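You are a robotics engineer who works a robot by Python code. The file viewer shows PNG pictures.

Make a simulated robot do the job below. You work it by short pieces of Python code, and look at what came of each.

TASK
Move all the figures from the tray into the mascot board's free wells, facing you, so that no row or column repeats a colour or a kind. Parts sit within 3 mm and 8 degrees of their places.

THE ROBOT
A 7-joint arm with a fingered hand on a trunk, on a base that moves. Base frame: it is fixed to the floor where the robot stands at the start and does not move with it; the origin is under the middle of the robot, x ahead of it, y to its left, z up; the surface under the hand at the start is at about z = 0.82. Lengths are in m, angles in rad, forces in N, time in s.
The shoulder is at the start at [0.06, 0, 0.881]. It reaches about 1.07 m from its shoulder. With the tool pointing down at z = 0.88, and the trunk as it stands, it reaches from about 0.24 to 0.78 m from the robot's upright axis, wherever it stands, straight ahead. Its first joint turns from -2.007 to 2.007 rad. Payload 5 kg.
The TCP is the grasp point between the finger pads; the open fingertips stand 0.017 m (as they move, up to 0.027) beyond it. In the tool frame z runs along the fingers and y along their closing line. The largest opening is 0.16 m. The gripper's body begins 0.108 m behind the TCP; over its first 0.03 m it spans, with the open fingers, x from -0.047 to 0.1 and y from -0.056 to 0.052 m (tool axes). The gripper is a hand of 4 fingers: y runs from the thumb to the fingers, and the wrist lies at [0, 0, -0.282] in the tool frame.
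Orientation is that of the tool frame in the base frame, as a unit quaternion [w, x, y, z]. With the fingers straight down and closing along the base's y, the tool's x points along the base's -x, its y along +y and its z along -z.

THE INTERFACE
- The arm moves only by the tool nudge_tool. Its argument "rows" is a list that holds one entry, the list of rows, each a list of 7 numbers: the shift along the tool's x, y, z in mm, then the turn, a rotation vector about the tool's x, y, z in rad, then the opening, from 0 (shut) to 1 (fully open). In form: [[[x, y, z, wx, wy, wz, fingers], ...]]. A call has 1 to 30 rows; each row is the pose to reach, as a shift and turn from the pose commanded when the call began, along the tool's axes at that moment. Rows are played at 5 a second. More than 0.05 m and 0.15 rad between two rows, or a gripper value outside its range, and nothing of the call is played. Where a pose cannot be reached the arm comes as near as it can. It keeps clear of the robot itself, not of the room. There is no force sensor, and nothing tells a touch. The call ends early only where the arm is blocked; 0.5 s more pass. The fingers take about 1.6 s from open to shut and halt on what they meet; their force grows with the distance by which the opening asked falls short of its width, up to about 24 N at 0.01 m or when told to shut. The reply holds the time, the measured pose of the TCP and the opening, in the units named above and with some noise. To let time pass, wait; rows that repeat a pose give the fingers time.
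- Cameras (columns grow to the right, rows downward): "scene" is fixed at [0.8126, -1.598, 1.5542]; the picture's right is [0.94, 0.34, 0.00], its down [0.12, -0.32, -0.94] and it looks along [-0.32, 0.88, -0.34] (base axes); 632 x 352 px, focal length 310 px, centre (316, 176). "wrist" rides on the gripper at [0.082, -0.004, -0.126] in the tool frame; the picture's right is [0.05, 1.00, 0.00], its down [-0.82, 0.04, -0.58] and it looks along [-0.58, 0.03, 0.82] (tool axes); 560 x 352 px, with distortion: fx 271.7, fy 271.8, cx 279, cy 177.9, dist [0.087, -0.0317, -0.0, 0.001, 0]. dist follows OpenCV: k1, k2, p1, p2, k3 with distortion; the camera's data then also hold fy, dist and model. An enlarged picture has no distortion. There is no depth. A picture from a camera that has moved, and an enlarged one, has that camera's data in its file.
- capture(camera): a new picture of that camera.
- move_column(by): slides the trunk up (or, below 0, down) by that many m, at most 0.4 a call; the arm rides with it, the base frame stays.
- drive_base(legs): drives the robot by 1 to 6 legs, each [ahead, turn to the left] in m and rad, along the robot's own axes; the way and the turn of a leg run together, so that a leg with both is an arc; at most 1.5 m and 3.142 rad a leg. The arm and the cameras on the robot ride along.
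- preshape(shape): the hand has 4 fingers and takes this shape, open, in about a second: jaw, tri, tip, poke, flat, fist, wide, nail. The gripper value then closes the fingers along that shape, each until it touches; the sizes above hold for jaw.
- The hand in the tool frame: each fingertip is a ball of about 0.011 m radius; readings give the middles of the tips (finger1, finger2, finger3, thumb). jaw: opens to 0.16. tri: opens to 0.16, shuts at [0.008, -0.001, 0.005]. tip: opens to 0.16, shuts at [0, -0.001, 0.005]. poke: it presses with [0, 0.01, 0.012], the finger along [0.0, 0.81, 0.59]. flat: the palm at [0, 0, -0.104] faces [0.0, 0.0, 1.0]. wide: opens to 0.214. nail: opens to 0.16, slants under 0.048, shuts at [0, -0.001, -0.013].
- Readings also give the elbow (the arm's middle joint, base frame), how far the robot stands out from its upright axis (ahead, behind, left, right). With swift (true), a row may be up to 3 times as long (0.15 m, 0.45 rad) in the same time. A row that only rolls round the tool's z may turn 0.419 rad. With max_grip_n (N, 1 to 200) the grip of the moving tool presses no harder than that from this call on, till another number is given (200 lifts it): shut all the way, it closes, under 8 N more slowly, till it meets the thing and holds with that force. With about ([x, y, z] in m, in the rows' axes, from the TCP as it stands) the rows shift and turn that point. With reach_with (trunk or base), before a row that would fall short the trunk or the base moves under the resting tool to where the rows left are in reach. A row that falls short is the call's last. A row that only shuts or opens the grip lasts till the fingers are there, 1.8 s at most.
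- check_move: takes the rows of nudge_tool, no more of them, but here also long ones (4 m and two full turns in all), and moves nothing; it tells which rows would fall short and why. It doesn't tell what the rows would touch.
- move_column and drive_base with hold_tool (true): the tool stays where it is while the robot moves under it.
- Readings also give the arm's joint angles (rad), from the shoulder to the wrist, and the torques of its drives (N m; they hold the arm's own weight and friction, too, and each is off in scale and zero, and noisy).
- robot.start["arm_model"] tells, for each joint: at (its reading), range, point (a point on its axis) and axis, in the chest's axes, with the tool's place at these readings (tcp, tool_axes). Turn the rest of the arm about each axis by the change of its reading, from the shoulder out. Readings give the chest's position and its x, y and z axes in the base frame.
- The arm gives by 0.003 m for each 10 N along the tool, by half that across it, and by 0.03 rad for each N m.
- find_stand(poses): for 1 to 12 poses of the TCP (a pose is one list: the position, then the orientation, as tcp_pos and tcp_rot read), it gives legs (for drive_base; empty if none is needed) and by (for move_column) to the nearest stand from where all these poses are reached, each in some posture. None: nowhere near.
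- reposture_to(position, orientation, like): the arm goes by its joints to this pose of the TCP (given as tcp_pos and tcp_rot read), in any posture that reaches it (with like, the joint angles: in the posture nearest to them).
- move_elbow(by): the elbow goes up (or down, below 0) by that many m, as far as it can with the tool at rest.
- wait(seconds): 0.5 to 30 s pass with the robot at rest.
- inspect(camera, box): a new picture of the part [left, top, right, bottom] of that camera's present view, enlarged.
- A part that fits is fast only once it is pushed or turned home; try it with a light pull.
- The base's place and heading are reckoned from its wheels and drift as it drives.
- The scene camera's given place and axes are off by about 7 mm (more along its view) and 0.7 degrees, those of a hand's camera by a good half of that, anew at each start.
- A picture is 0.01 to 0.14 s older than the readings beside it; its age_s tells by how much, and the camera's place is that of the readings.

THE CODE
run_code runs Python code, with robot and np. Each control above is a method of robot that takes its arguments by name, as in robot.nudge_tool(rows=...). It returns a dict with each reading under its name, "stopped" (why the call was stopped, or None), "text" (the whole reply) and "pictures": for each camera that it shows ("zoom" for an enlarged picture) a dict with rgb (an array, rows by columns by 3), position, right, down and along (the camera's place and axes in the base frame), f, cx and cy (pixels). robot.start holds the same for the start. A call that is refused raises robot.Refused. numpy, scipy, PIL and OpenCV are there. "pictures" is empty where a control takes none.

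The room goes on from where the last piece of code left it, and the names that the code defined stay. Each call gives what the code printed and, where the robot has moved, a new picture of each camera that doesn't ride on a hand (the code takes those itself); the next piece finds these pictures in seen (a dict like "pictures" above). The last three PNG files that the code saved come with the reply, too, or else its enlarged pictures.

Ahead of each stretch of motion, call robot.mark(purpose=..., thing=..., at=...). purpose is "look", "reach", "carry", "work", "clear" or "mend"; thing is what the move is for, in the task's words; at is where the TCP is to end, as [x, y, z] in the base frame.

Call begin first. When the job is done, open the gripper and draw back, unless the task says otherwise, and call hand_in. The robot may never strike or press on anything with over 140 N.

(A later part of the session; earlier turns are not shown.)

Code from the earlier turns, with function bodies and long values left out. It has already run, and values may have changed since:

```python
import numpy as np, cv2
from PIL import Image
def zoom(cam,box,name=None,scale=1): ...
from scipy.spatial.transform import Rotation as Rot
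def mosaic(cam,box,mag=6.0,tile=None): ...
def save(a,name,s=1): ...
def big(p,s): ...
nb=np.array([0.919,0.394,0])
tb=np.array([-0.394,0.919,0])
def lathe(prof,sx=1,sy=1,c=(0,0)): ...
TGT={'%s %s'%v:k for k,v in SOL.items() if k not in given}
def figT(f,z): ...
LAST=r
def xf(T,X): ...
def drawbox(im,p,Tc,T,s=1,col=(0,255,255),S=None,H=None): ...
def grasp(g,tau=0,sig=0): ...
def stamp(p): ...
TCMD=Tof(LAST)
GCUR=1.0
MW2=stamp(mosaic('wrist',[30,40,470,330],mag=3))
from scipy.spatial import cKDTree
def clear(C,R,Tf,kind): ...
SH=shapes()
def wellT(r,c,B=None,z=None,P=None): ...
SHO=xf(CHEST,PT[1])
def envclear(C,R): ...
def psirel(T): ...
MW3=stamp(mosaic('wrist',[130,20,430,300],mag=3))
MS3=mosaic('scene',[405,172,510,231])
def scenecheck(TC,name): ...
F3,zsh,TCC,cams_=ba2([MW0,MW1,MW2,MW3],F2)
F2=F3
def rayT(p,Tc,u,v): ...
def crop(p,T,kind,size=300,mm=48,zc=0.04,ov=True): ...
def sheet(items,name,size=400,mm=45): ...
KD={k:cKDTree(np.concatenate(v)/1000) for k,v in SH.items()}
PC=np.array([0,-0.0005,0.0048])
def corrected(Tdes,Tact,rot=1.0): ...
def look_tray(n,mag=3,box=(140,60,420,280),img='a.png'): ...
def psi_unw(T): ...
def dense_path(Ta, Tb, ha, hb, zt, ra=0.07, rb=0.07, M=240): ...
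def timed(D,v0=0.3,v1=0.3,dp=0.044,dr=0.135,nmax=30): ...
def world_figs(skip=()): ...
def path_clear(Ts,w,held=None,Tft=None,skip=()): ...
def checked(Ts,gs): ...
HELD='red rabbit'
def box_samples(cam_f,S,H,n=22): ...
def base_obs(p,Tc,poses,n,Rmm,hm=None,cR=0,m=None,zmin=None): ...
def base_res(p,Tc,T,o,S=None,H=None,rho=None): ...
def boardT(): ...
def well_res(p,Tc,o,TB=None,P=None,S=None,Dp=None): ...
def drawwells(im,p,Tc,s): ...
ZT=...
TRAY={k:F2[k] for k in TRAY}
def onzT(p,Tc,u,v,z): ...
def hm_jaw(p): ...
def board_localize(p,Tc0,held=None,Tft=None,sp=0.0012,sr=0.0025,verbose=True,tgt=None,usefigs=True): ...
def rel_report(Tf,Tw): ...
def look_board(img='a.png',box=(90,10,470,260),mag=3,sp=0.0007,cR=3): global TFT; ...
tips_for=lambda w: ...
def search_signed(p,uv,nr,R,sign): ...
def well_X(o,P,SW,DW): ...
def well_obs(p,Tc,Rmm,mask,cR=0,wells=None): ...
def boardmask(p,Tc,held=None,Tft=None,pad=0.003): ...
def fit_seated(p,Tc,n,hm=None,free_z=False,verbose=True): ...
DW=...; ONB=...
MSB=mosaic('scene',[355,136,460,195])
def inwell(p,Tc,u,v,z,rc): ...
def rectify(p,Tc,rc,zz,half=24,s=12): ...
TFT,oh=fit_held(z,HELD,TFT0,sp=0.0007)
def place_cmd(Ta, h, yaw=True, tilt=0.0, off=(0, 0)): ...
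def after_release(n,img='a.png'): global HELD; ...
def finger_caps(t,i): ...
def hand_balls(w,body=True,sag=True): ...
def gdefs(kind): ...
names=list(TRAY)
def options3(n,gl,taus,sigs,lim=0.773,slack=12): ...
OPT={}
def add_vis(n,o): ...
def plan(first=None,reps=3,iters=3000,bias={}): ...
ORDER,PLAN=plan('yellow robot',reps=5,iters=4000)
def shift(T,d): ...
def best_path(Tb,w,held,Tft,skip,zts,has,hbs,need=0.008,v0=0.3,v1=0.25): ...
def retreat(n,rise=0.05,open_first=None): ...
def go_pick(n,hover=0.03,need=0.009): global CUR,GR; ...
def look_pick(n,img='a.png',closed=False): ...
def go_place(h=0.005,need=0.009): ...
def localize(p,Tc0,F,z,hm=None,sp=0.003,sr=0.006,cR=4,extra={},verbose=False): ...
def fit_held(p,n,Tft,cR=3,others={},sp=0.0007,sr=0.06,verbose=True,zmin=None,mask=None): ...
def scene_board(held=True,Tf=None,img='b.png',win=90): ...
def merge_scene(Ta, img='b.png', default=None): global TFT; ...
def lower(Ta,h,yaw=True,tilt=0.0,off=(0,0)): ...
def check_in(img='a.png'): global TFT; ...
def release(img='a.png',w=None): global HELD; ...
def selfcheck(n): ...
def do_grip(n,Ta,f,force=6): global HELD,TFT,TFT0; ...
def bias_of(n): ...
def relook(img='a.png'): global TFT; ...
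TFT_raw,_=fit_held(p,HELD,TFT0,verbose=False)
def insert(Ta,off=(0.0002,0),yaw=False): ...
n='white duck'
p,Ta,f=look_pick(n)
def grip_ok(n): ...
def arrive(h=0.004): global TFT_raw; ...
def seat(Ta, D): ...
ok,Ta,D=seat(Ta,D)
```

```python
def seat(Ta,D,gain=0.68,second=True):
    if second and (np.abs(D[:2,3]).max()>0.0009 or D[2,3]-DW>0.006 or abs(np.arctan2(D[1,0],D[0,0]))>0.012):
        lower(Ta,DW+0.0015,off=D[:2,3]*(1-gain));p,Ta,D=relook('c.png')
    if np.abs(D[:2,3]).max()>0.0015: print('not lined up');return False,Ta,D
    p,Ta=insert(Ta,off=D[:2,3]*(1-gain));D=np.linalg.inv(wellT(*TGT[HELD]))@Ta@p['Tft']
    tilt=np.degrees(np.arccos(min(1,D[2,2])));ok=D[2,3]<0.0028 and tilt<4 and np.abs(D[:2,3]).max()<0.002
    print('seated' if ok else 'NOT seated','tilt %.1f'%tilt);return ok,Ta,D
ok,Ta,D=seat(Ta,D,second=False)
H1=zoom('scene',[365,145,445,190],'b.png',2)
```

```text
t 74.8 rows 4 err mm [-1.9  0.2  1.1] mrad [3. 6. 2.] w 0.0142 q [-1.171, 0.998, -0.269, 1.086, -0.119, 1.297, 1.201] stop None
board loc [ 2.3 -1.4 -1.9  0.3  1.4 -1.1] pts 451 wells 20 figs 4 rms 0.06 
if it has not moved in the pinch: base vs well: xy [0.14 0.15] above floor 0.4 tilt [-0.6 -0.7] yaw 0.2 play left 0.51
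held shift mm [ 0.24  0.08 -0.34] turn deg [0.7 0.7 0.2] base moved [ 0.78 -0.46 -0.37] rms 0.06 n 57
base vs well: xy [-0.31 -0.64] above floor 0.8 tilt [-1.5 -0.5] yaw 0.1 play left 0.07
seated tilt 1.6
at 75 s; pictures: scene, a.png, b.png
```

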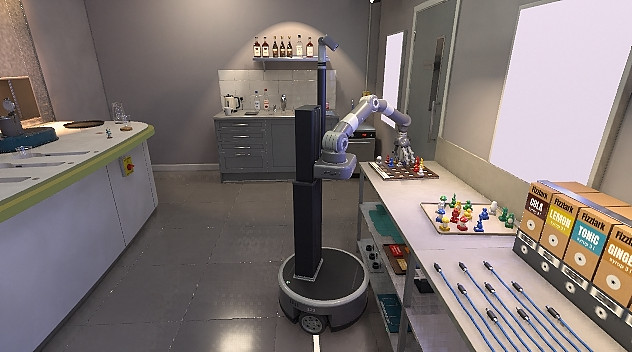

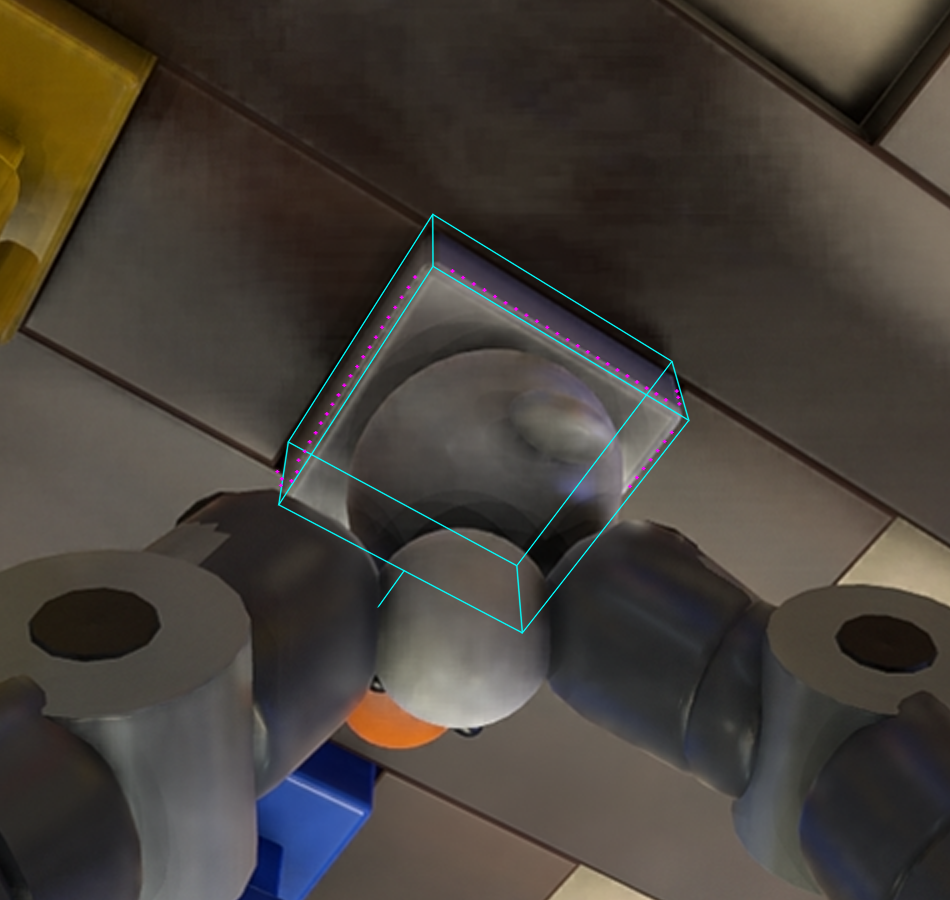

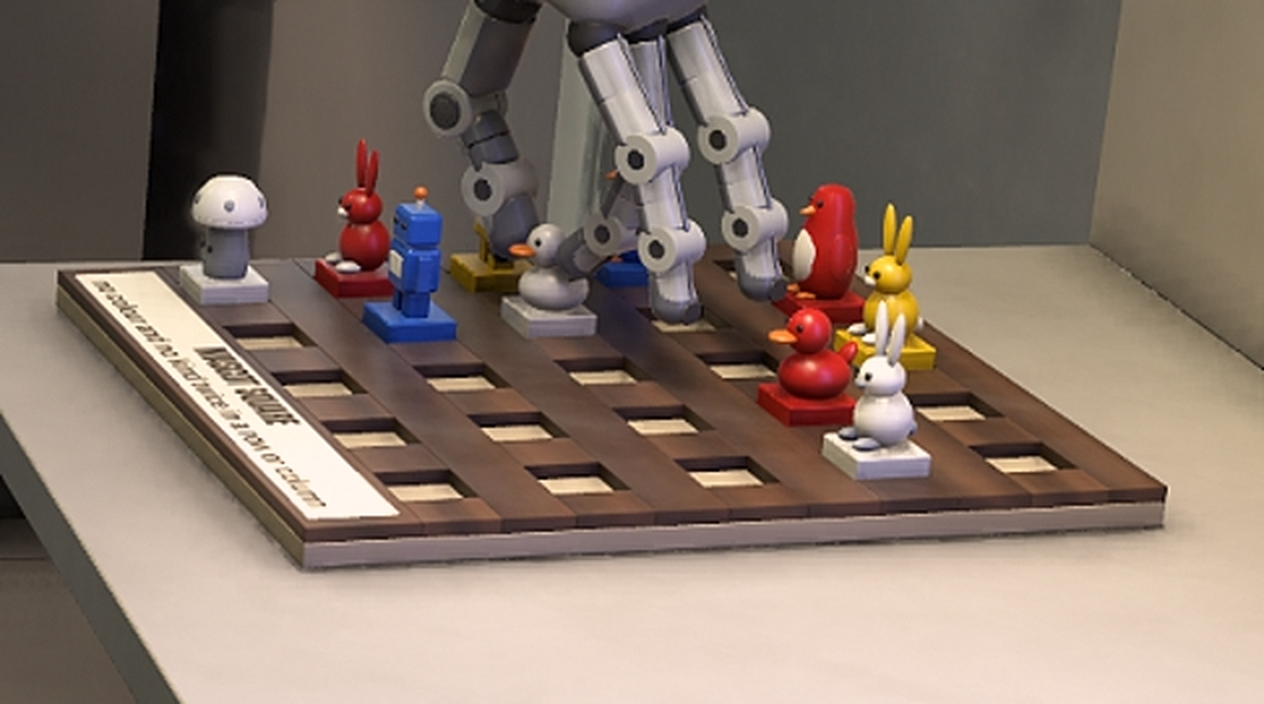

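```python
p=release('c.png')
SH['penguin'][1]=lathe([(15,9.5),(20,12.5),(28,14),(38,13.3),(46,11.6),(51,10.4),(57,10.5),(62,9.6),(67.5,6.8)]);KD['penguin']=cKDTree(np.concatenate(SH['penguin'])/1000)
save(np.concatenate([crop(q,figT(F2[k],ZT),'penguin',450,42) for k,q in (('yellow penguin',MW3),('yellow penguin',MS3),('green penguin',MW2))]+[crop(MSB,ONB['blue penguin'],'penguin',450,42)],1),'a.png')
for n in ('green penguin','white penguin','green robot'):
    print(n)
    m=np.array([x not in TRAY for x in names]);L=[]
    for o in sorted(OPT[n],key=lambda o:o['cost'])[:14]:
        print('  ',o['g'][:2],o['tau'],o['sig'],'cost %.1f fx %.0f own %.0f rel %d %d'%(o['cost'],o['fx']*1e3,o['own']*1e3,o['pa'],o['pb']),'tray',{k:round(c*1e3) for k,c in zip(names,o['ca']) if c<0.011 and k in TRAY},'board',{k:round(c*1e3) for k,c in zip(names,o['cb']) if c<0.011})
```

```text
t 76.7 rows 4 err mm [-1.9  0.1 -0.9] mrad [6. 5. 2.] w 0.0306 q [-1.176, 0.949, -0.278, 1.073, -0.15, 1.37, 1.18] stop None
board loc [ 1.4 -0.8 -1.4  0.1  0.9 -0.8] pts 627 wells 21 figs 6 rms 0.05 
white duck in well: xy [-0.68 -0.48] z 0.68 yaw 0.2 n 63 rms 0.08
white duck in well: xy [-0.46 -0.32] z 0.00 yaw 0.2 n 62 rms 0.11
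green penguin
   (210, (0, 0, 50.5)) 32 0 cost 16.2 fx 13 own 5 rel 29 -94 tray {'white penguin': 3, 'green robot': 0} board {'red duck': -10}
   (210, (0, 0, 50.5)) 34 0 cost 16.9 fx 12 own 5 rel 29 -95 tray {'white penguin': 3, 'green robot': 0} board {'red duck': -10}
   (210, (0, 0, 50.5)) 36 0 cost 17.6 fx 11 own 5 rel 30 -96 tray {'white penguin': 3, 'green robot': 0} board {'red duck': -10}
   (210, (0, 0, 50.5)) 30 0 cost 18.4 fx 13 own 5 rel 29 -93 tray {'white penguin': 3, 'green robot': -1} board {'red duck': -11}
   (225, (0, 0, 55)) 36 4 cost 18.9 fx 10 own 6 rel 44 -83 tray {'blue duck': -1, 'white penguin': 4, 'green robot': 10} board {'blue rabbit': 4, 'red duck': -3, 'green robot': -3}
   (210, (0, 0, 50.5)) 30 4 cost 19.5 fx 8 own 5 rel 25 -95 tray {'white penguin': -3, 'green robot': -3} board {'white robot': 8, 'red duck': -11}
   (225, (0, 0, 55)) 34 4 cost 19.9 fx 11 own 6 rel 44 -82 tray {'blue duck': 0, 'white penguin': 3, 'green robot': 9} board {'blue rabbit': 5, 'red duck': -2, 'green robot': -3}
   (210, (0, 0, 50.5)) 32 4 cost 20.2 fx 7 own 5 rel 26 -96 tray {'white penguin': -3, 'green robot': -3} board {'white robot': 8, 'red duck': -11}
   (210, (0, 0, 50.5)) 34 4 cost 20.9 fx 7 own 5 rel 26 -97 tray {'white penguin': -4, 'green robot': -2} board {'white robot': 9, 'red duck': -11}
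   (210, (0, 0, 50.5)) 28 4 cost 21.0 fx 9 own 5 rel 25 -94 tray {'white penguin': -2, 'green robot': -3} board {'white robot': 8, 'red duck': -11}
   (225, (0, 0, 55)) 32 8 cost 21.4 fx 6 own 6 rel 40 -84 tray {'blue duck': 0, 'white penguin': -5, 'green robot': 7} board {'blue rabbit': 7, 'red duck': -5, 'green robot': 0}
   (210, (0, 0, 50.5)) 36 -4 cost 21.6 fx 16 own 6 rel 33 -94 tray {'white penguin': 7, 'green robot': 3} board {'red duck': -10}
   (210, (0, 0, 50.5)) 36 4 cost 21.6 fx 6 own 5 rel 26 -98 tray {'white penguin': -4, 'green robot': -2} board {'white robot': 9, 'red duck': -10}
   (225, (0, 0, 55)) 30 8 cost 21.8 fx 7 own 6 rel 40 -83 tray {'blue duck': 1, 'white penguin': -6, 'green robot': 7} board {'blue rabbit': 8, 'red duck': -4, 'green robot': 0}
white penguin
   (225, (0, 0, 55)) -20 0 cost 9.8 fx 15 own 7 rel -138 -70 tray {'green robot': 4, 'green penguin': -9} board {'white duck': 10, 'yellow mushroom': 1}
   (225, (0, 0, 55)) -22 0 cost 9.9 fx 16 own 7 rel -137 -70 tray {'green robot': 4, 'green penguin': -9} board {'white duck': 9, 'yellow mushroom': 1}
   (225, (0, 0, 55)) -24 0 cost 10.6 fx 17 own 7 rel -137 -69 tray {'green robot': 4, 'green penguin': -9} board {'white duck': 9, 'yellow mushroom': 0}
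   (210, (0, 0, 50.5)) -18 0 cost 11.3 fx 14 own 6 rel -155 -86 tray {'green robot': 2, 'green penguin': 10} board {'red mushroom': 3, 'white duck': -5, 'green robot': 8}
   (225, (0, 0, 55)) -26 0 cost 11.3 fx 17 own 7 rel -136 -68 tray {'green robot': 4, 'green penguin': -11} board {'white duck': 8, 'yellow mushroom': -1}
   (180, (0, 0, 34)) -16 0 cost 11.6 fx 4 own 7 rel -188 -118 tray {'blue duck': -9} board {'red mushroom': -9, 'blue rabbit': 1, 'blue duck': -1, 'green robot': 3}
   (210, (0, 0, 50.5)) -20 0 cost 12.0 fx 19 own 6 rel -154 -85 tray {'green robot': 2, 'green penguin': 10} board {'red mushroom': 3, 'white duck': -4, 'green robot': 7}
   (225, (0, 0, 55)) -28 0 cost 12.0 fx 18 own 7 rel -136 -67 tray {'green robot': 3, 'green penguin': -10} board {'white duck': 7, 'yellow mushroom': -2}
   (210, (0, 0, 50.5)) -16 0 cost 12.4 fx 8 own 6 rel -155 -87 tray {'green robot': 2, 'green penguin': 10} board {'red mushroom': 4, 'white duck': -5, 'green robot': 9}
   (150, (0, 0, 50.5)) -20 0 cost 12.4 fx 19 own 5 rel -222 -150 tray {'blue duck': 8} board {'blue rabbit': -11}
   (225, (0, 0, 55)) -18 -4 cost 12.6 fx 17 own 7 rel -141 -72 tray {'green robot': 7, 'green penguin': -5} board {'yellow mushroom': 8}
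   (150, (0, 0, 50.5)) -22 0 cost 12.7 fx 18 own 5 rel -222 -149 tray {'blue duck': 8} board {'blue rabbit': -10}
   (210, (0, 0, 50.5)) -22 0 cost 12.7 fx 18 own 6 rel -154 -84 tray {'green robot': 3, 'green penguin': 9} board {'red mushroom': 2, 'white duck': -3, 'green robot': 6}
   (135, (0, 0, 55)) -30 0 cost 12.8 fx 16 own 7 rel -241 -166 tray {'blue duck': 10} board {'blue rabbit': 1, 'green penguin': 2}
green robot
   (270, (0, 0, 58.5)) 24 0 cost 9.1 fx 5 own 5 rel 9 -33 tray {'white penguin': 0} board {'yellow mushroom': 9}
   (90, (0, 0, 58.5)) -26 0 cost 9.1 fx 10 own 5 rel -169 -214 tray {'green penguin': 7} board {'blue rabbit': 10}
   (270, (0, 0, 58.5)) 26 0 cost 9.1 fx 6 own 5 rel 9 -34 tray {'white penguin': -1} board {'yellow mushroom': 9}
   (90, (0, 0, 58.5)) -24 0 cost 9.1 fx 11 own 5 rel -170 -213 tray {'green penguin': 7} board {}
   (90, (0, 0, 58.5)) -28 0 cost 9.8 fx 10 own 5 rel -169 -214 tray {'green penguin': 7} board {'blue rabbit': 8}
   (270, (0, 0, 58.5)) 28 0 cost 9.8 fx 6 own 5 rel 10 -34 tray {'white penguin': -1} board {'yellow mushroom': 9}
   (90, (0, 0, 58.5)) -30 0 cost 10.5 fx 9 own 5 rel -169 -215 tray {'green penguin': 7} board {'blue rabbit': 7}
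   (270, (0, 0, 58.5)) 30 0 cost 10.5 fx 7 own 5 rel 10 -35 tray {'white penguin': -2} board {'yellow mushroom': 9}
   (90, (0, 0, 58.5)) -32 0 cost 11.2 fx 9 own 5 rel -169 -215 tray {'green penguin': 7} board {'blue rabbit': 5}
   (270, (0, 0, 58.5)) 32 0 cost 11.2 fx 8 own 5 rel 10 -35 tray {'white penguin': -2} board {'yellow mushroom': 9}
   (90, (0, 0, 58.5)) -34 0 cost 11.9 fx 9 own 5 rel -169 -215 tray {'green penguin': 8} board {'blue rabbit': 3}
   (270, (0, 0, 58.5)) 34 0 cost 11.9 fx 8 own 5 rel 10 -36 tray {'white penguin': -2} board {'yellow mushroom': 9}
   (90, (0, 0, 58.5)) -24 -4 cost 12.4 fx 13 own 4 rel -173 -216 tray {'green penguin': 10} board {}
   (90, (0, 0, 58.5)) -36 0 cost 12.6 fx 8 own 5 rel -169 -216 tray {'green penguin': 8} board {'blue rabbit': 2, 'red duck': 11}
at 77 s; pictures: scene, c.png, a.png
```

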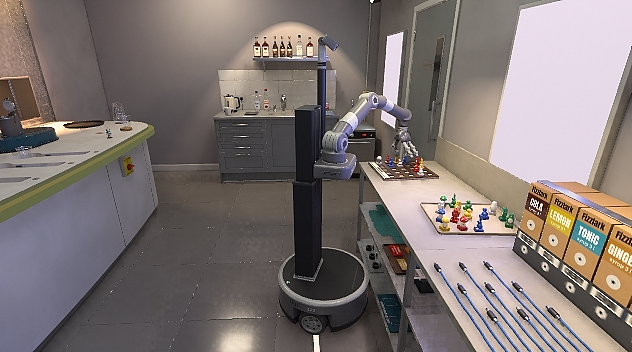

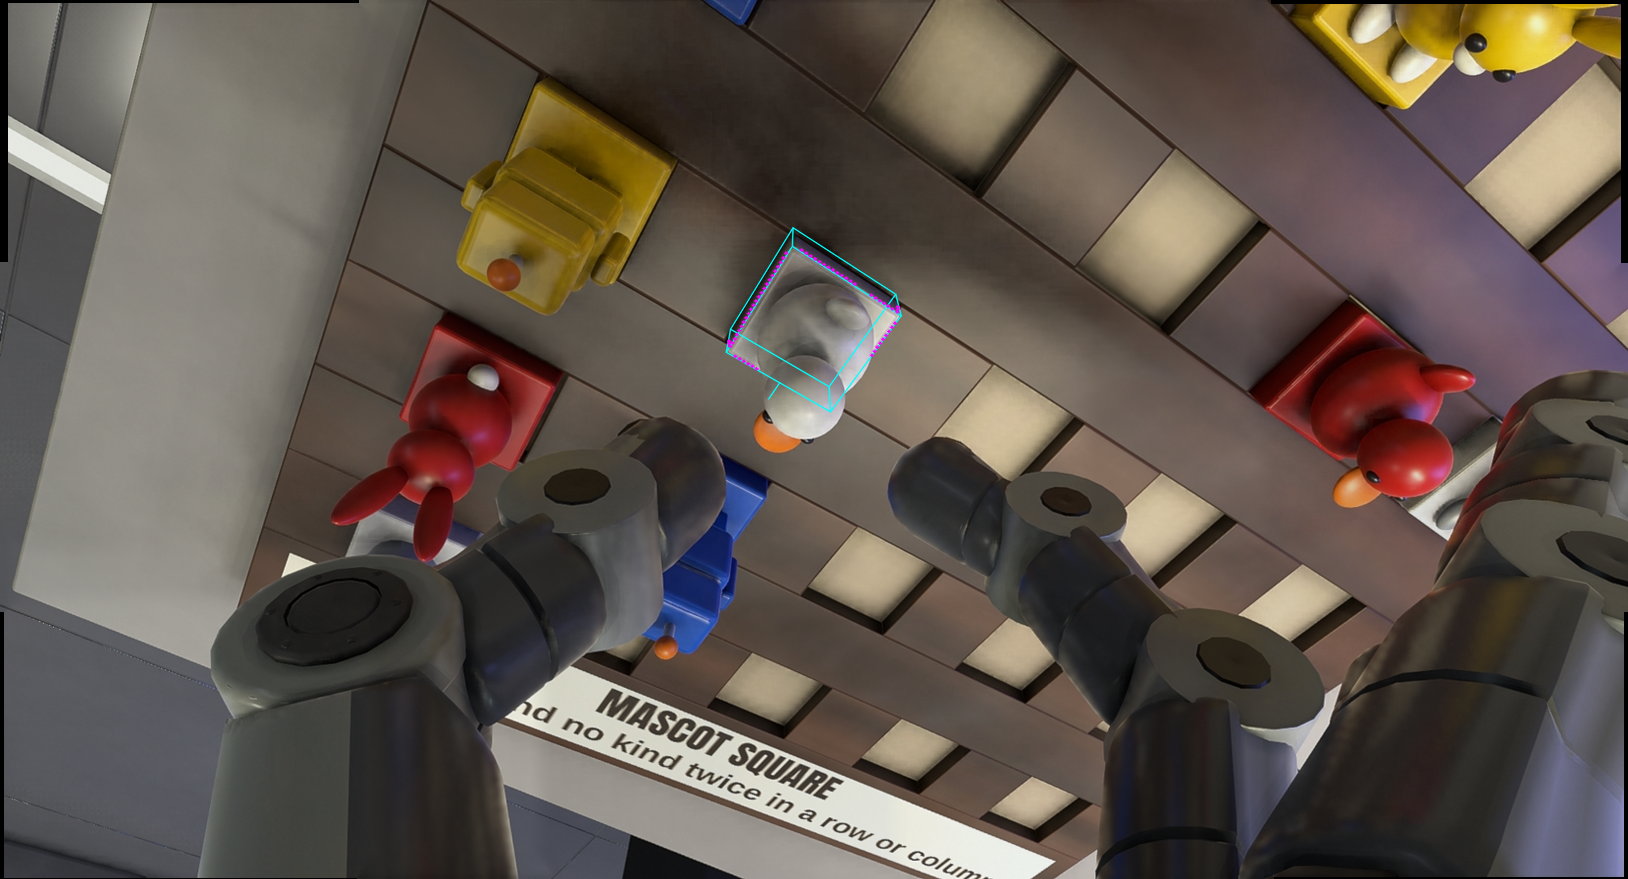

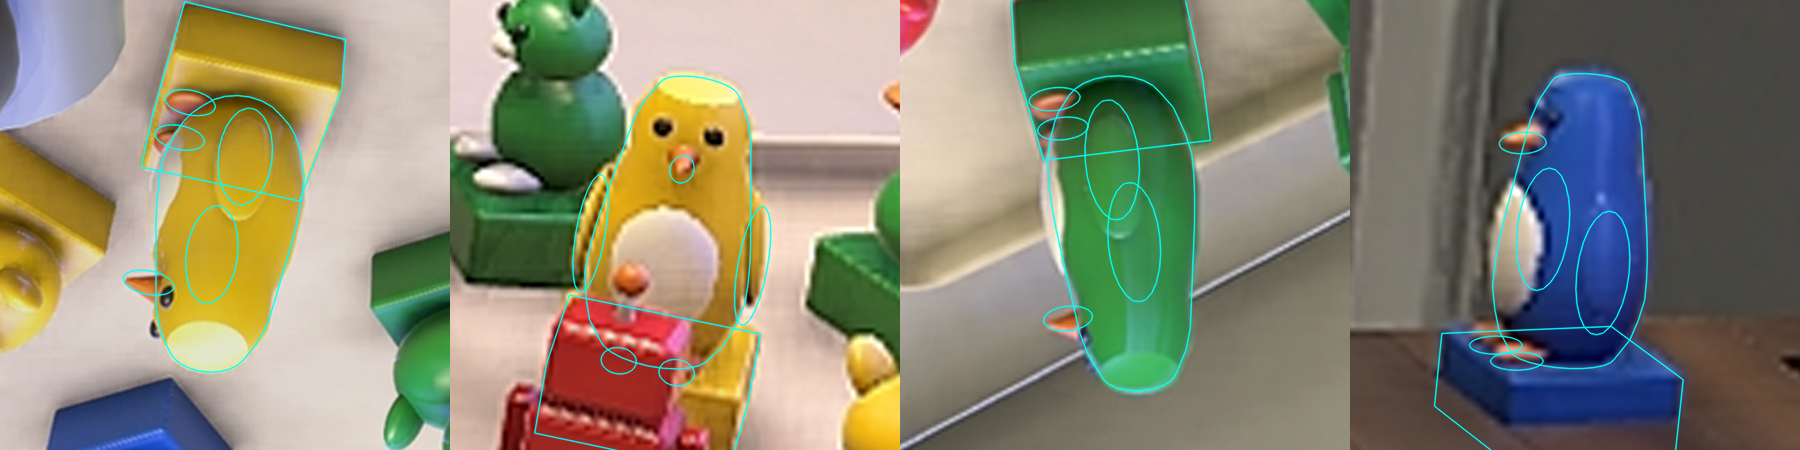

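```python
def refine(n,chis,c,hw,w,taus,sigs,ws=1.0,top=8,lim=0.772,relmin=-258):
    k=n.split()[1];Tp=figT(TRAY[n],ZT);Tw=wellT(*TGT[n]);C,R=hand_balls(w/1000);out=[]
    for chi in chis:
        g=(chi,c,hw,w,0)
        for tau in taus:
            for sig in sigs:
                G=grasp(g,tau,sig);A=Tp@G;B=Tw@G
                dA,dB=[np.linalg.norm(xf(T,[0,0,-0.282])-SHO) for T in (A,B)];pa,pb=np.degrees(psirel(A)),np.degrees(psirel(B))
                if max(dA,dB)>lim or max(pa,pb)>48 or min(pa,pb)<relmin or abs(psi_unw(A)-psi_unw(B))>3.4: continue
                Cf=xf(G,C);Cf=np.concatenate([Cf+[0,0,d] for d in (0,0.008,0.016,0.03)]);Rf=np.tile(R,4);low=Cf[:,2]-Rf<0.095
                Ca,Cb=xf(Tp,Cf),xf(Tw,Cf);own=clear(Cf[low],Rf[low],np.eye(4),k)
                ca=min([envclear(Ca,Rf),(Ca[:,2]-Rf).min()-0.836]+[clear(Ca[low],Rf[low],figT(f,ZT),m.split()[1]) for m,f in TRAY.items() if m!=n and np.linalg.norm(f[:2]-TRAY[n][:2])<0.19])
                cb=min([envclear(Cb,Rf)]+[clear(Cb[low],Rf[low],T,m.split()[1]) for m,T in ONB.items() if np.linalg.norm(T[:3,3]-Tw[:3,3])<0.19])
                cost=abs(tau)*0.3+abs(sig)*ws+0.25*max(0,12-ca*1e3)**2+0.25*max(0,12-cb*1e3)**2+max(0,4-own*1e3)*3+max(0,max(dA,dB)-0.766)*400
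                out.append(dict(g=g,tau=tau,sig=sig,cost=cost,c1=ca,c2=cb,own=own,pa=pa,pb=pb,dA=dA,dB=dB,ya=psi_unw(A),yb=psi_unw(B)))
    out.sort(key=lambda o:o['cost'])
    for o in out[:top]: print(o['g'][:2],o['tau'],o['sig'],'cost %.1f clear %.0f %.0f own %.0f rel %d %d yaw %d %d reach %.3f %.3f'%(o['cost'],o['c1']*1e3,o['c2']*1e3,o['own']*1e3,o['pa'],o['pb'],np.degrees(o['ya']),np.degrees(o['yb']),o['dA'],o['dB']))
    return out
R_=refine('green penguin',range(50,91,5),(0,0,56),10.5,33,range(-48,-20,2),range(-16,5,2))
```

```text
(55, (0, 0, 56)) -42 -6 cost 18.7 clear 13 32 own 7 rel -124 -257 yaw -138 -190 reach 0.766 0.555
(55, (0, 0, 56)) -46 -4 cost 18.8 clear 13 33 own 7 rel -122 -257 yaw -137 -189 reach 0.768 0.542
(55, (0, 0, 56)) -44 -4 cost 19.3 clear 13 33 own 7 rel -122 -256 yaw -137 -189 reach 0.771 0.544
(55, (0, 0, 56)) -38 -8 cost 19.4 clear 12 31 own 7 rel -127 -257 yaw -139 -191 reach 0.766 0.568
(55, (0, 0, 56)) -40 -6 cost 19.5 clear 13 32 own 7 rel -125 -256 yaw -138 -190 reach 0.770 0.557
(55, (0, 0, 56)) -36 -8 cost 20.2 clear 12 31 own 7 rel -127 -256 yaw -139 -191 reach 0.770 0.571
(55, (0, 0, 56)) -34 -10 cost 20.3 clear 12 31 own 6 rel -129 -256 yaw -140 -192 reach 0.766 0.583
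(55, (0, 0, 56)) -36 -10 cost 20.9 clear 11 31 own 6 rel -128 -257 yaw -140 -192 reach 0.762 0.580
at 77 s; pictures: none, as the robot has not moved
```

```python
def precheck(n):
    o=PLAN[n];G=grasp(o['g'],o['tau'],o['sig']);A=figT(TRAY[n],ZT)@G;B=wellT(*TGT[n])@G
    D1=dense_path(TCMD,A,0.015,0.05,max(0.965,TCMD[2,3]));D2=dense_path(A,B,0.05,0.06,A[2,3]+0.105)
    Ts=[D1[int(i)] for i in np.linspace(0,len(D1)-1,14)[1:]]+[D2[int(i)] for i in np.linspace(0,len(D2)-1,17)[1:]]
    ok=checked(Ts,[GCUR]*len(Ts));print('whole way in reach:',ok);return ok
n='green penguin';PLAN[n]=R_[0];selfcheck(n)
if precheck(n):
    go_pick(n);p,Ta,f=look_pick(n)
    H1=zoom('scene',[440,150,540,240],'b.png',2)
```

```text
green penguin closed: distance to parts [28.6, -0.3, 4.5, 2.9, 3.8, 30.3, 33.2]
whole way in reach: True
path rows 26 clear 24.4 mm ('green robot', 25) env 19 reach 0.765
t 82.4 rows 26 err mm [-0.3  1.3 -1.6] mrad [1. 5. 4.] w 0.0307 q [0.354, 1.272, 0.031, 0.634, 0.443, 1.009, -0.075] stop None
loc 3 [ 2.5  0.7 -0.5 -0.7  2.2 -1.3] rms 0.29
fig vs map [0.03 0.01 0.51] rms 0.12 n 63 actual-cmd [ 0.7  0.3 -0.3] [-4.  4.  3.]
at 82 s; pictures: scene, a.png, b.png
```

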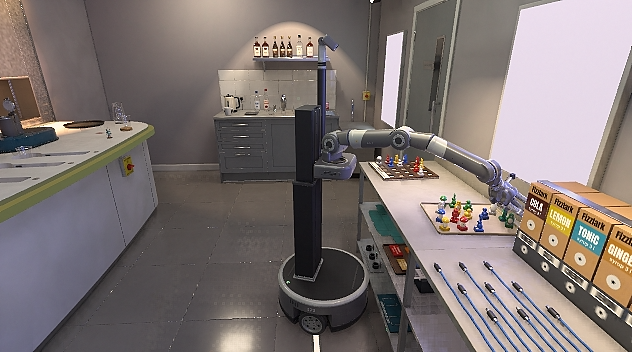

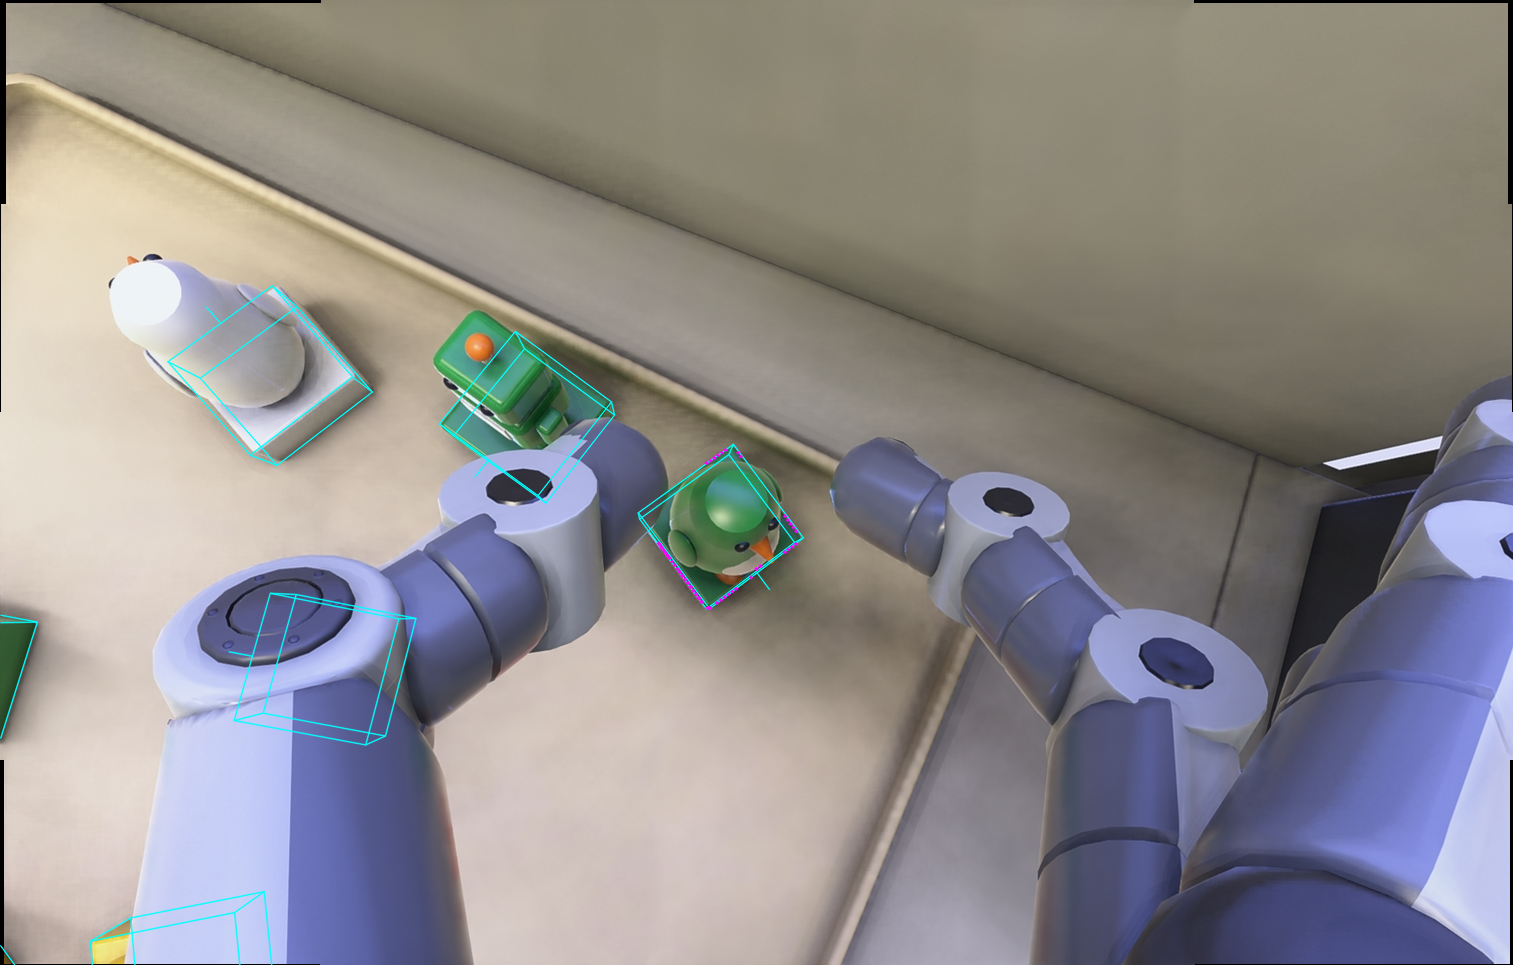

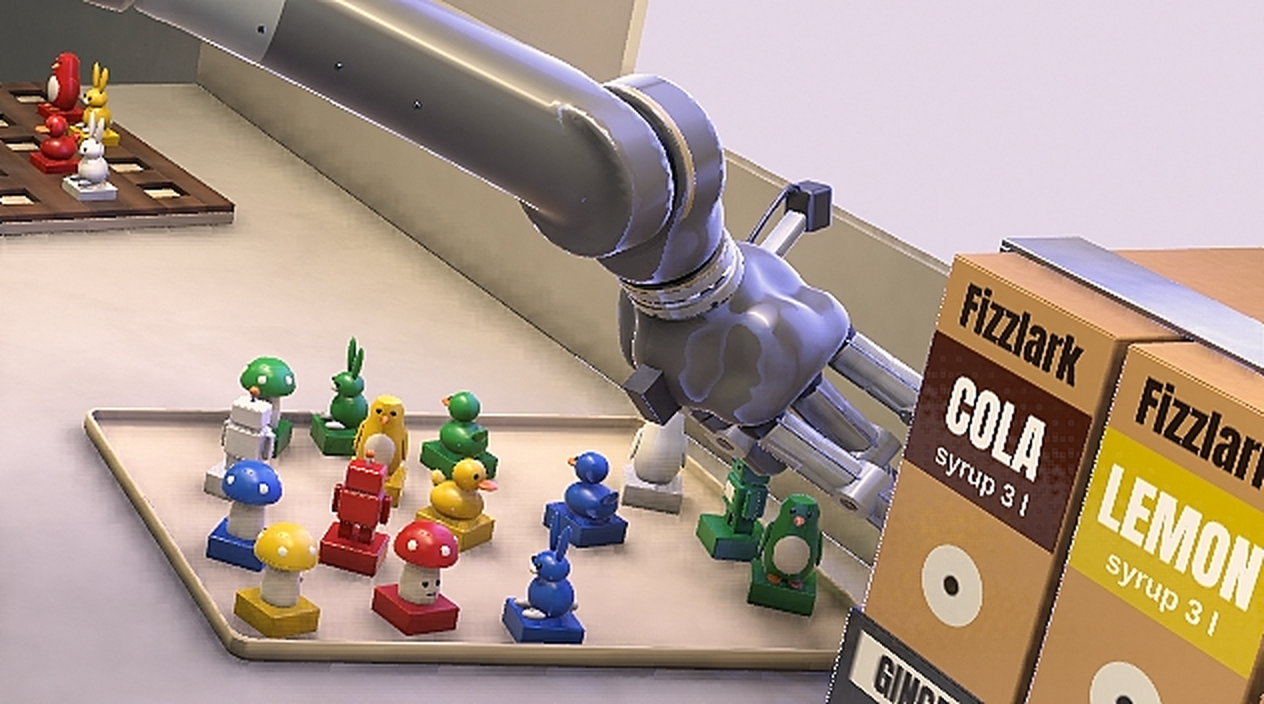

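```python
for nm_,u,v,zz in [('wall',160,5,0.822),('wall',700,226,0.822),('wall',1255,452,0.822),('box foot',1319,507,0.822),('box foot',1268,730,0.822),('seam',1213,625,0.822)]:
    X=onzT(p,p['Tc'],u,v,zz);print(nm_,X,'n %.3f t %.3f'%(X@nb,X@tb))
C,R=hand_balls(0.033);Cw=xf(figT(f,ZT)@GR,C);print('hand max n %.3f min t %.3f'%((Cw@nb+R).max(),(Cw@tb-R).min()))
```

```text
wall [1.2191 0.1792 0.822 ] n 1.191 t -0.316
wall [1.2883 0.018  0.822 ] n 1.191 t -0.491
wall [ 1.3671 -0.1646  0.822 ] n 1.192 t -0.690
box foot [ 1.369  -0.1931  0.822 ] n 1.182 t -0.717
box foot [ 1.2996 -0.2259  0.822 ] n 1.105 t -0.720
seam [ 1.3123 -0.1905  0.822 ] n 1.131 t -0.692
hand max n 1.163 min t -0.671
at 82 s; pictures: none, as the robot has not moved
```

```python
p=do_grip(n,Ta,f);print(grip_ok(n))
```

```text
t 84.8 rows 5 err mm [ 0.1  1.8 -0.6] mrad [-2.  8.  3.] w 0.0191 q [0.358, 1.325, 0.044, 0.604, 0.45, 0.993, -0.096] stop None
tips [[0.0296, 0.1137, -0.0061], [0.0003, 0.0185, 0.0052], [-0.0303, 0.1132, -0.0052], [-0.0006, -0.023, 0.0044]]
fig vs map [-0.44  0.19  0.97] rms 0.10 n 46 actual-cmd [1.5 1.  0.2] [-4.  9.  7.]
pinch point in tool [-1.3  -0.94  4.27]
held shift mm [ 0.07 -0.25 -0.19] turn deg [-0.4 -0.  -0.1] base moved [ 0.05  0.13 -0.17] rms 0.08 n 40
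grip: off [-1.2 -0.7 -0.7] turned 0.7 width 0.0191
True
at 85 s; pictures: scene, b.png
```

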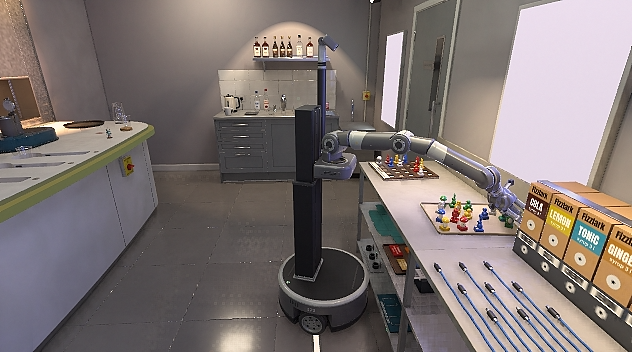

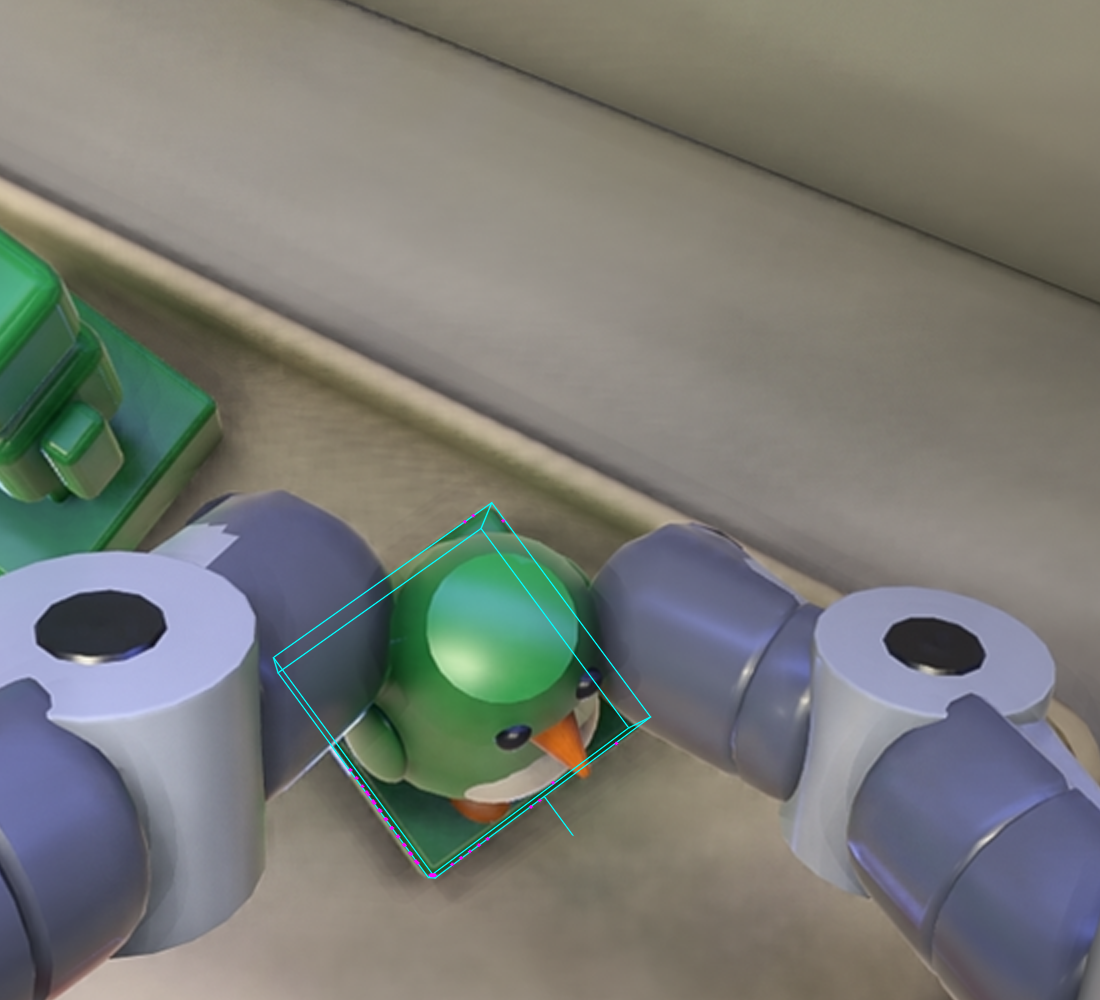

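```python
p,Ta,D=arrive(0.005)
z=stamp(mosaic('wrist',(225,120,335,235),mag=6));im=big(z,1.4);drawwells(im,z,p['Tc'],1.4);drawbox(im,z,TCC,TFT,1.4);save(im,'c.png')
```

```text
path rows 23 clear 18.6 mm ('green robot', 0) env 18 reach 0.766
t 90.0 rows 23 err mm [-1.4  0.1  2.2] mrad [3. 2. 1.] w 0.0188 q [-0.956, 0.714, 0.141, 1.785, 2.288, -1.077, 0.897] stop None
tips [[0.0301, 0.0989, 0.0033], [0.0003, 0.0185, 0.0052], [-0.0297, 0.0984, 0.003], [-0.0006, -0.023, 0.0044]]
held shift mm [-0.29 -0.48 -0.22] turn deg [-0.5  1.8 -0.9] base moved [0.96 0.44 1.01] rms 0.21 n 39
board loc [ 1.2 -0.6 -2.2  1.2  0.1  0.9] pts 357 wells 13 figs 3 rms 0.03 target pts 11 res 0.09
actual-cmd [0.08 0.15 2.38] [5. 1. 1.]
base vs well: xy [-0.72  1.35] above floor 11.1 tilt [1.6 0.9] yaw 0.6 play left -0.78
scene wells rms 0.08 n 198
scene: right/up -0.29 1.52  along ray -1.44 (sd 0.21, n 75) used -1.03
base vs well: xy [-0.67  1.22] above floor 12.1 tilt [1.6 0.9] yaw 0.6 play left -0.66
at 90 s; pictures: scene, a.png, b.png, c.png
```

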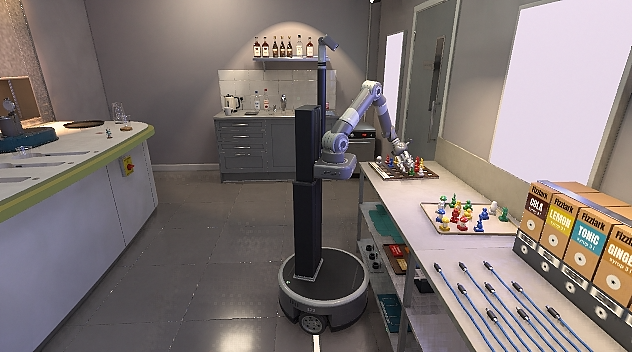

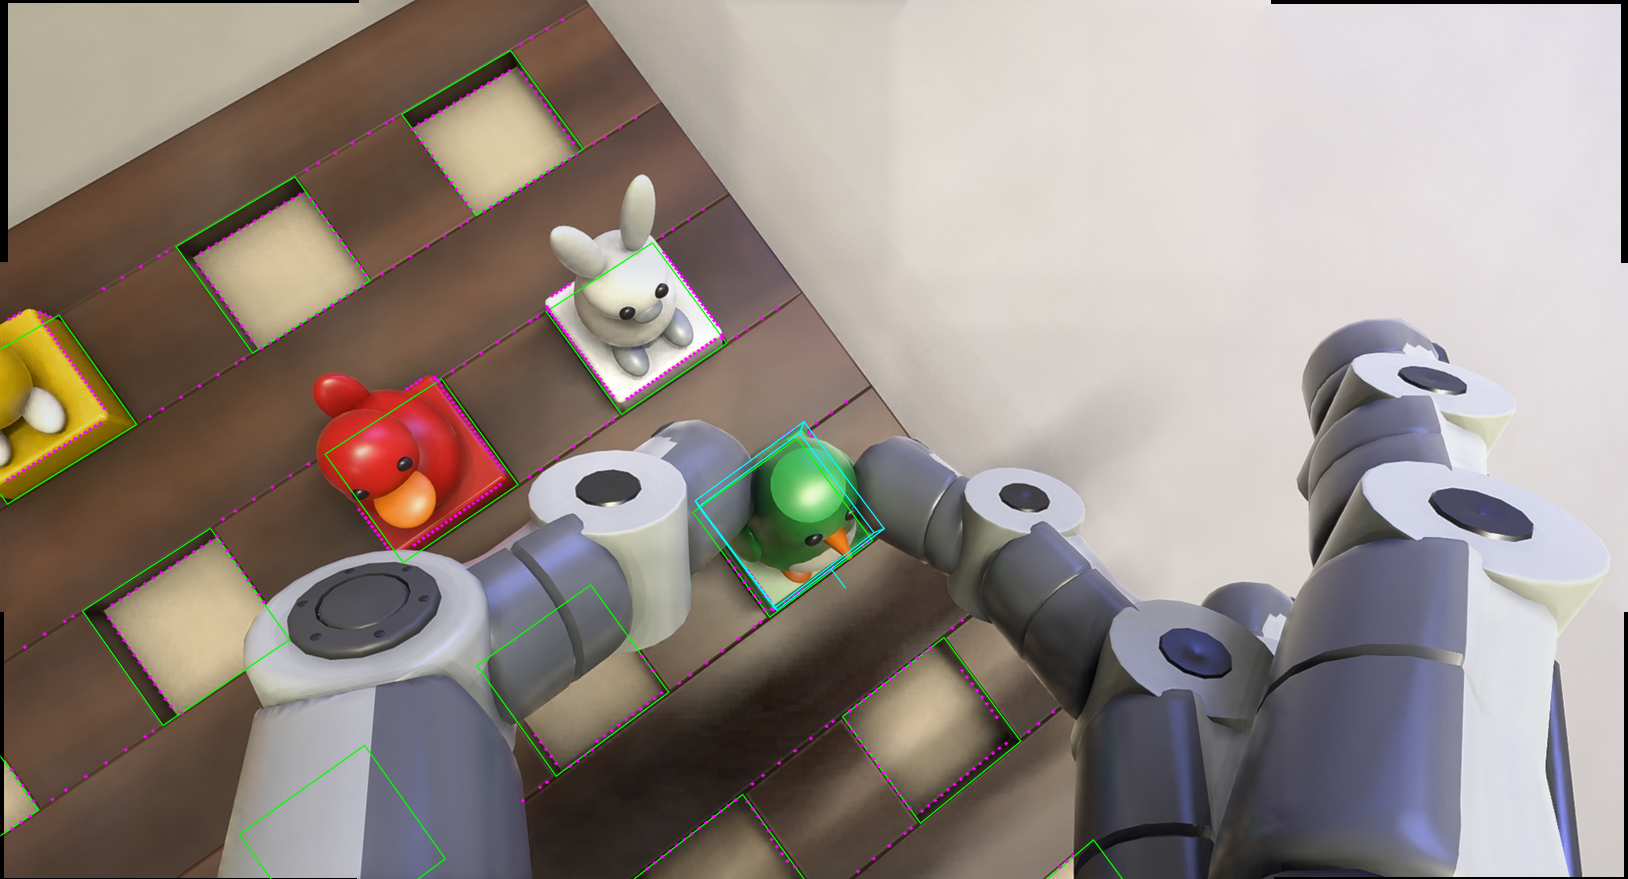

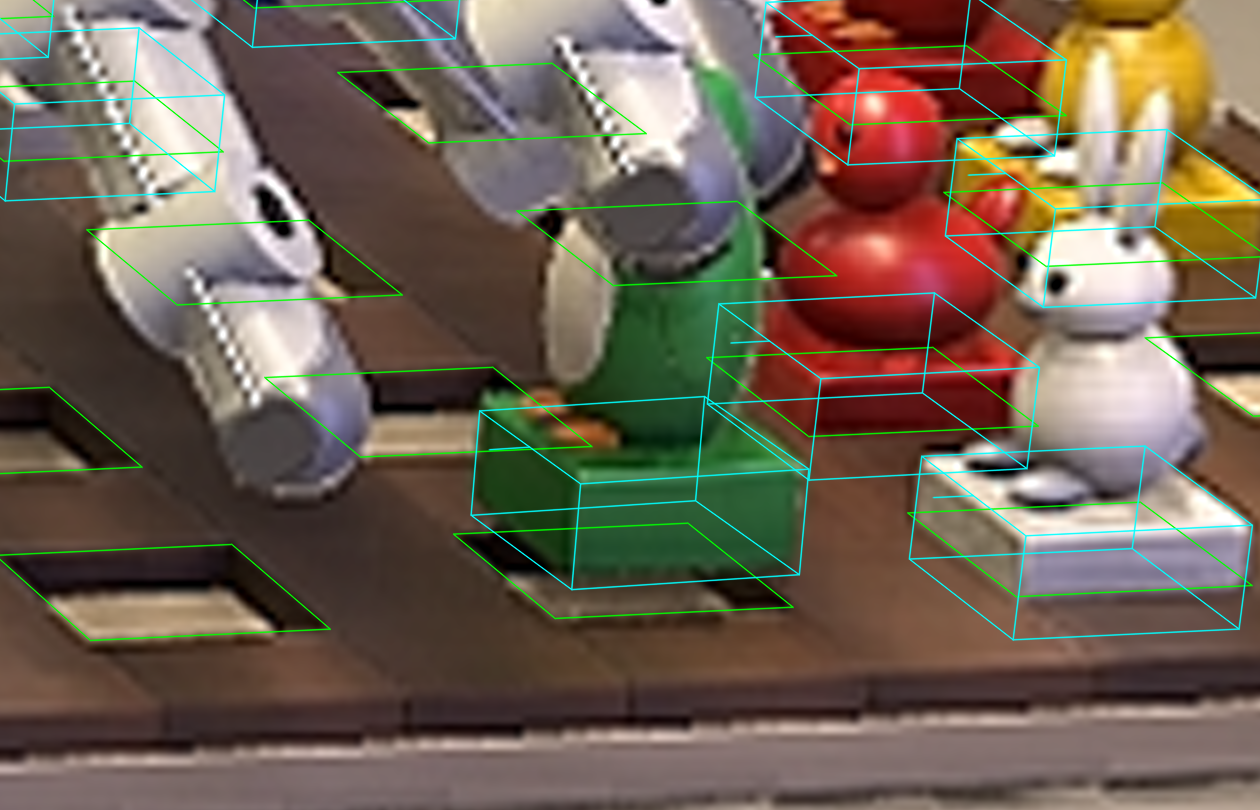

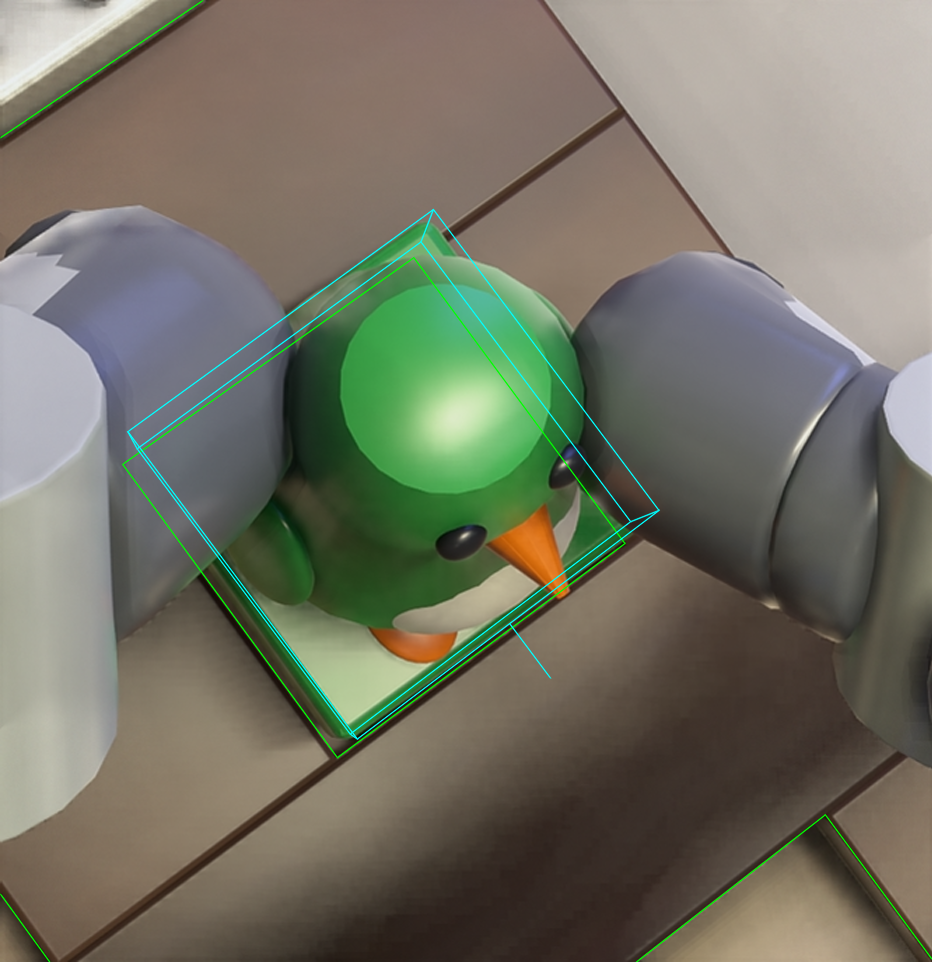

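```python
PB=p
im=np.clip((z['rgb']/255.)**0.65*255,0,255).astype(np.uint8);im=cv2.resize(im,None,fx=2.4,fy=2.4,interpolation=cv2.INTER_CUBIC);save(im[300:1400,250:1250],'a.png')
lab=cv2.cvtColor(z['rgb'],cv2.COLOR_RGB2Lab);a_=np.clip((140-lab[...,1].astype(float))*6,0,255).astype(np.uint8);a_=cv2.resize(a_,None,fx=2.4,fy=2.4,interpolation=cv2.INTER_CUBIC);save(a_[300:1400,250:1250],'b.png')
```

```text
at 90 s; pictures: a.png, b.png
```

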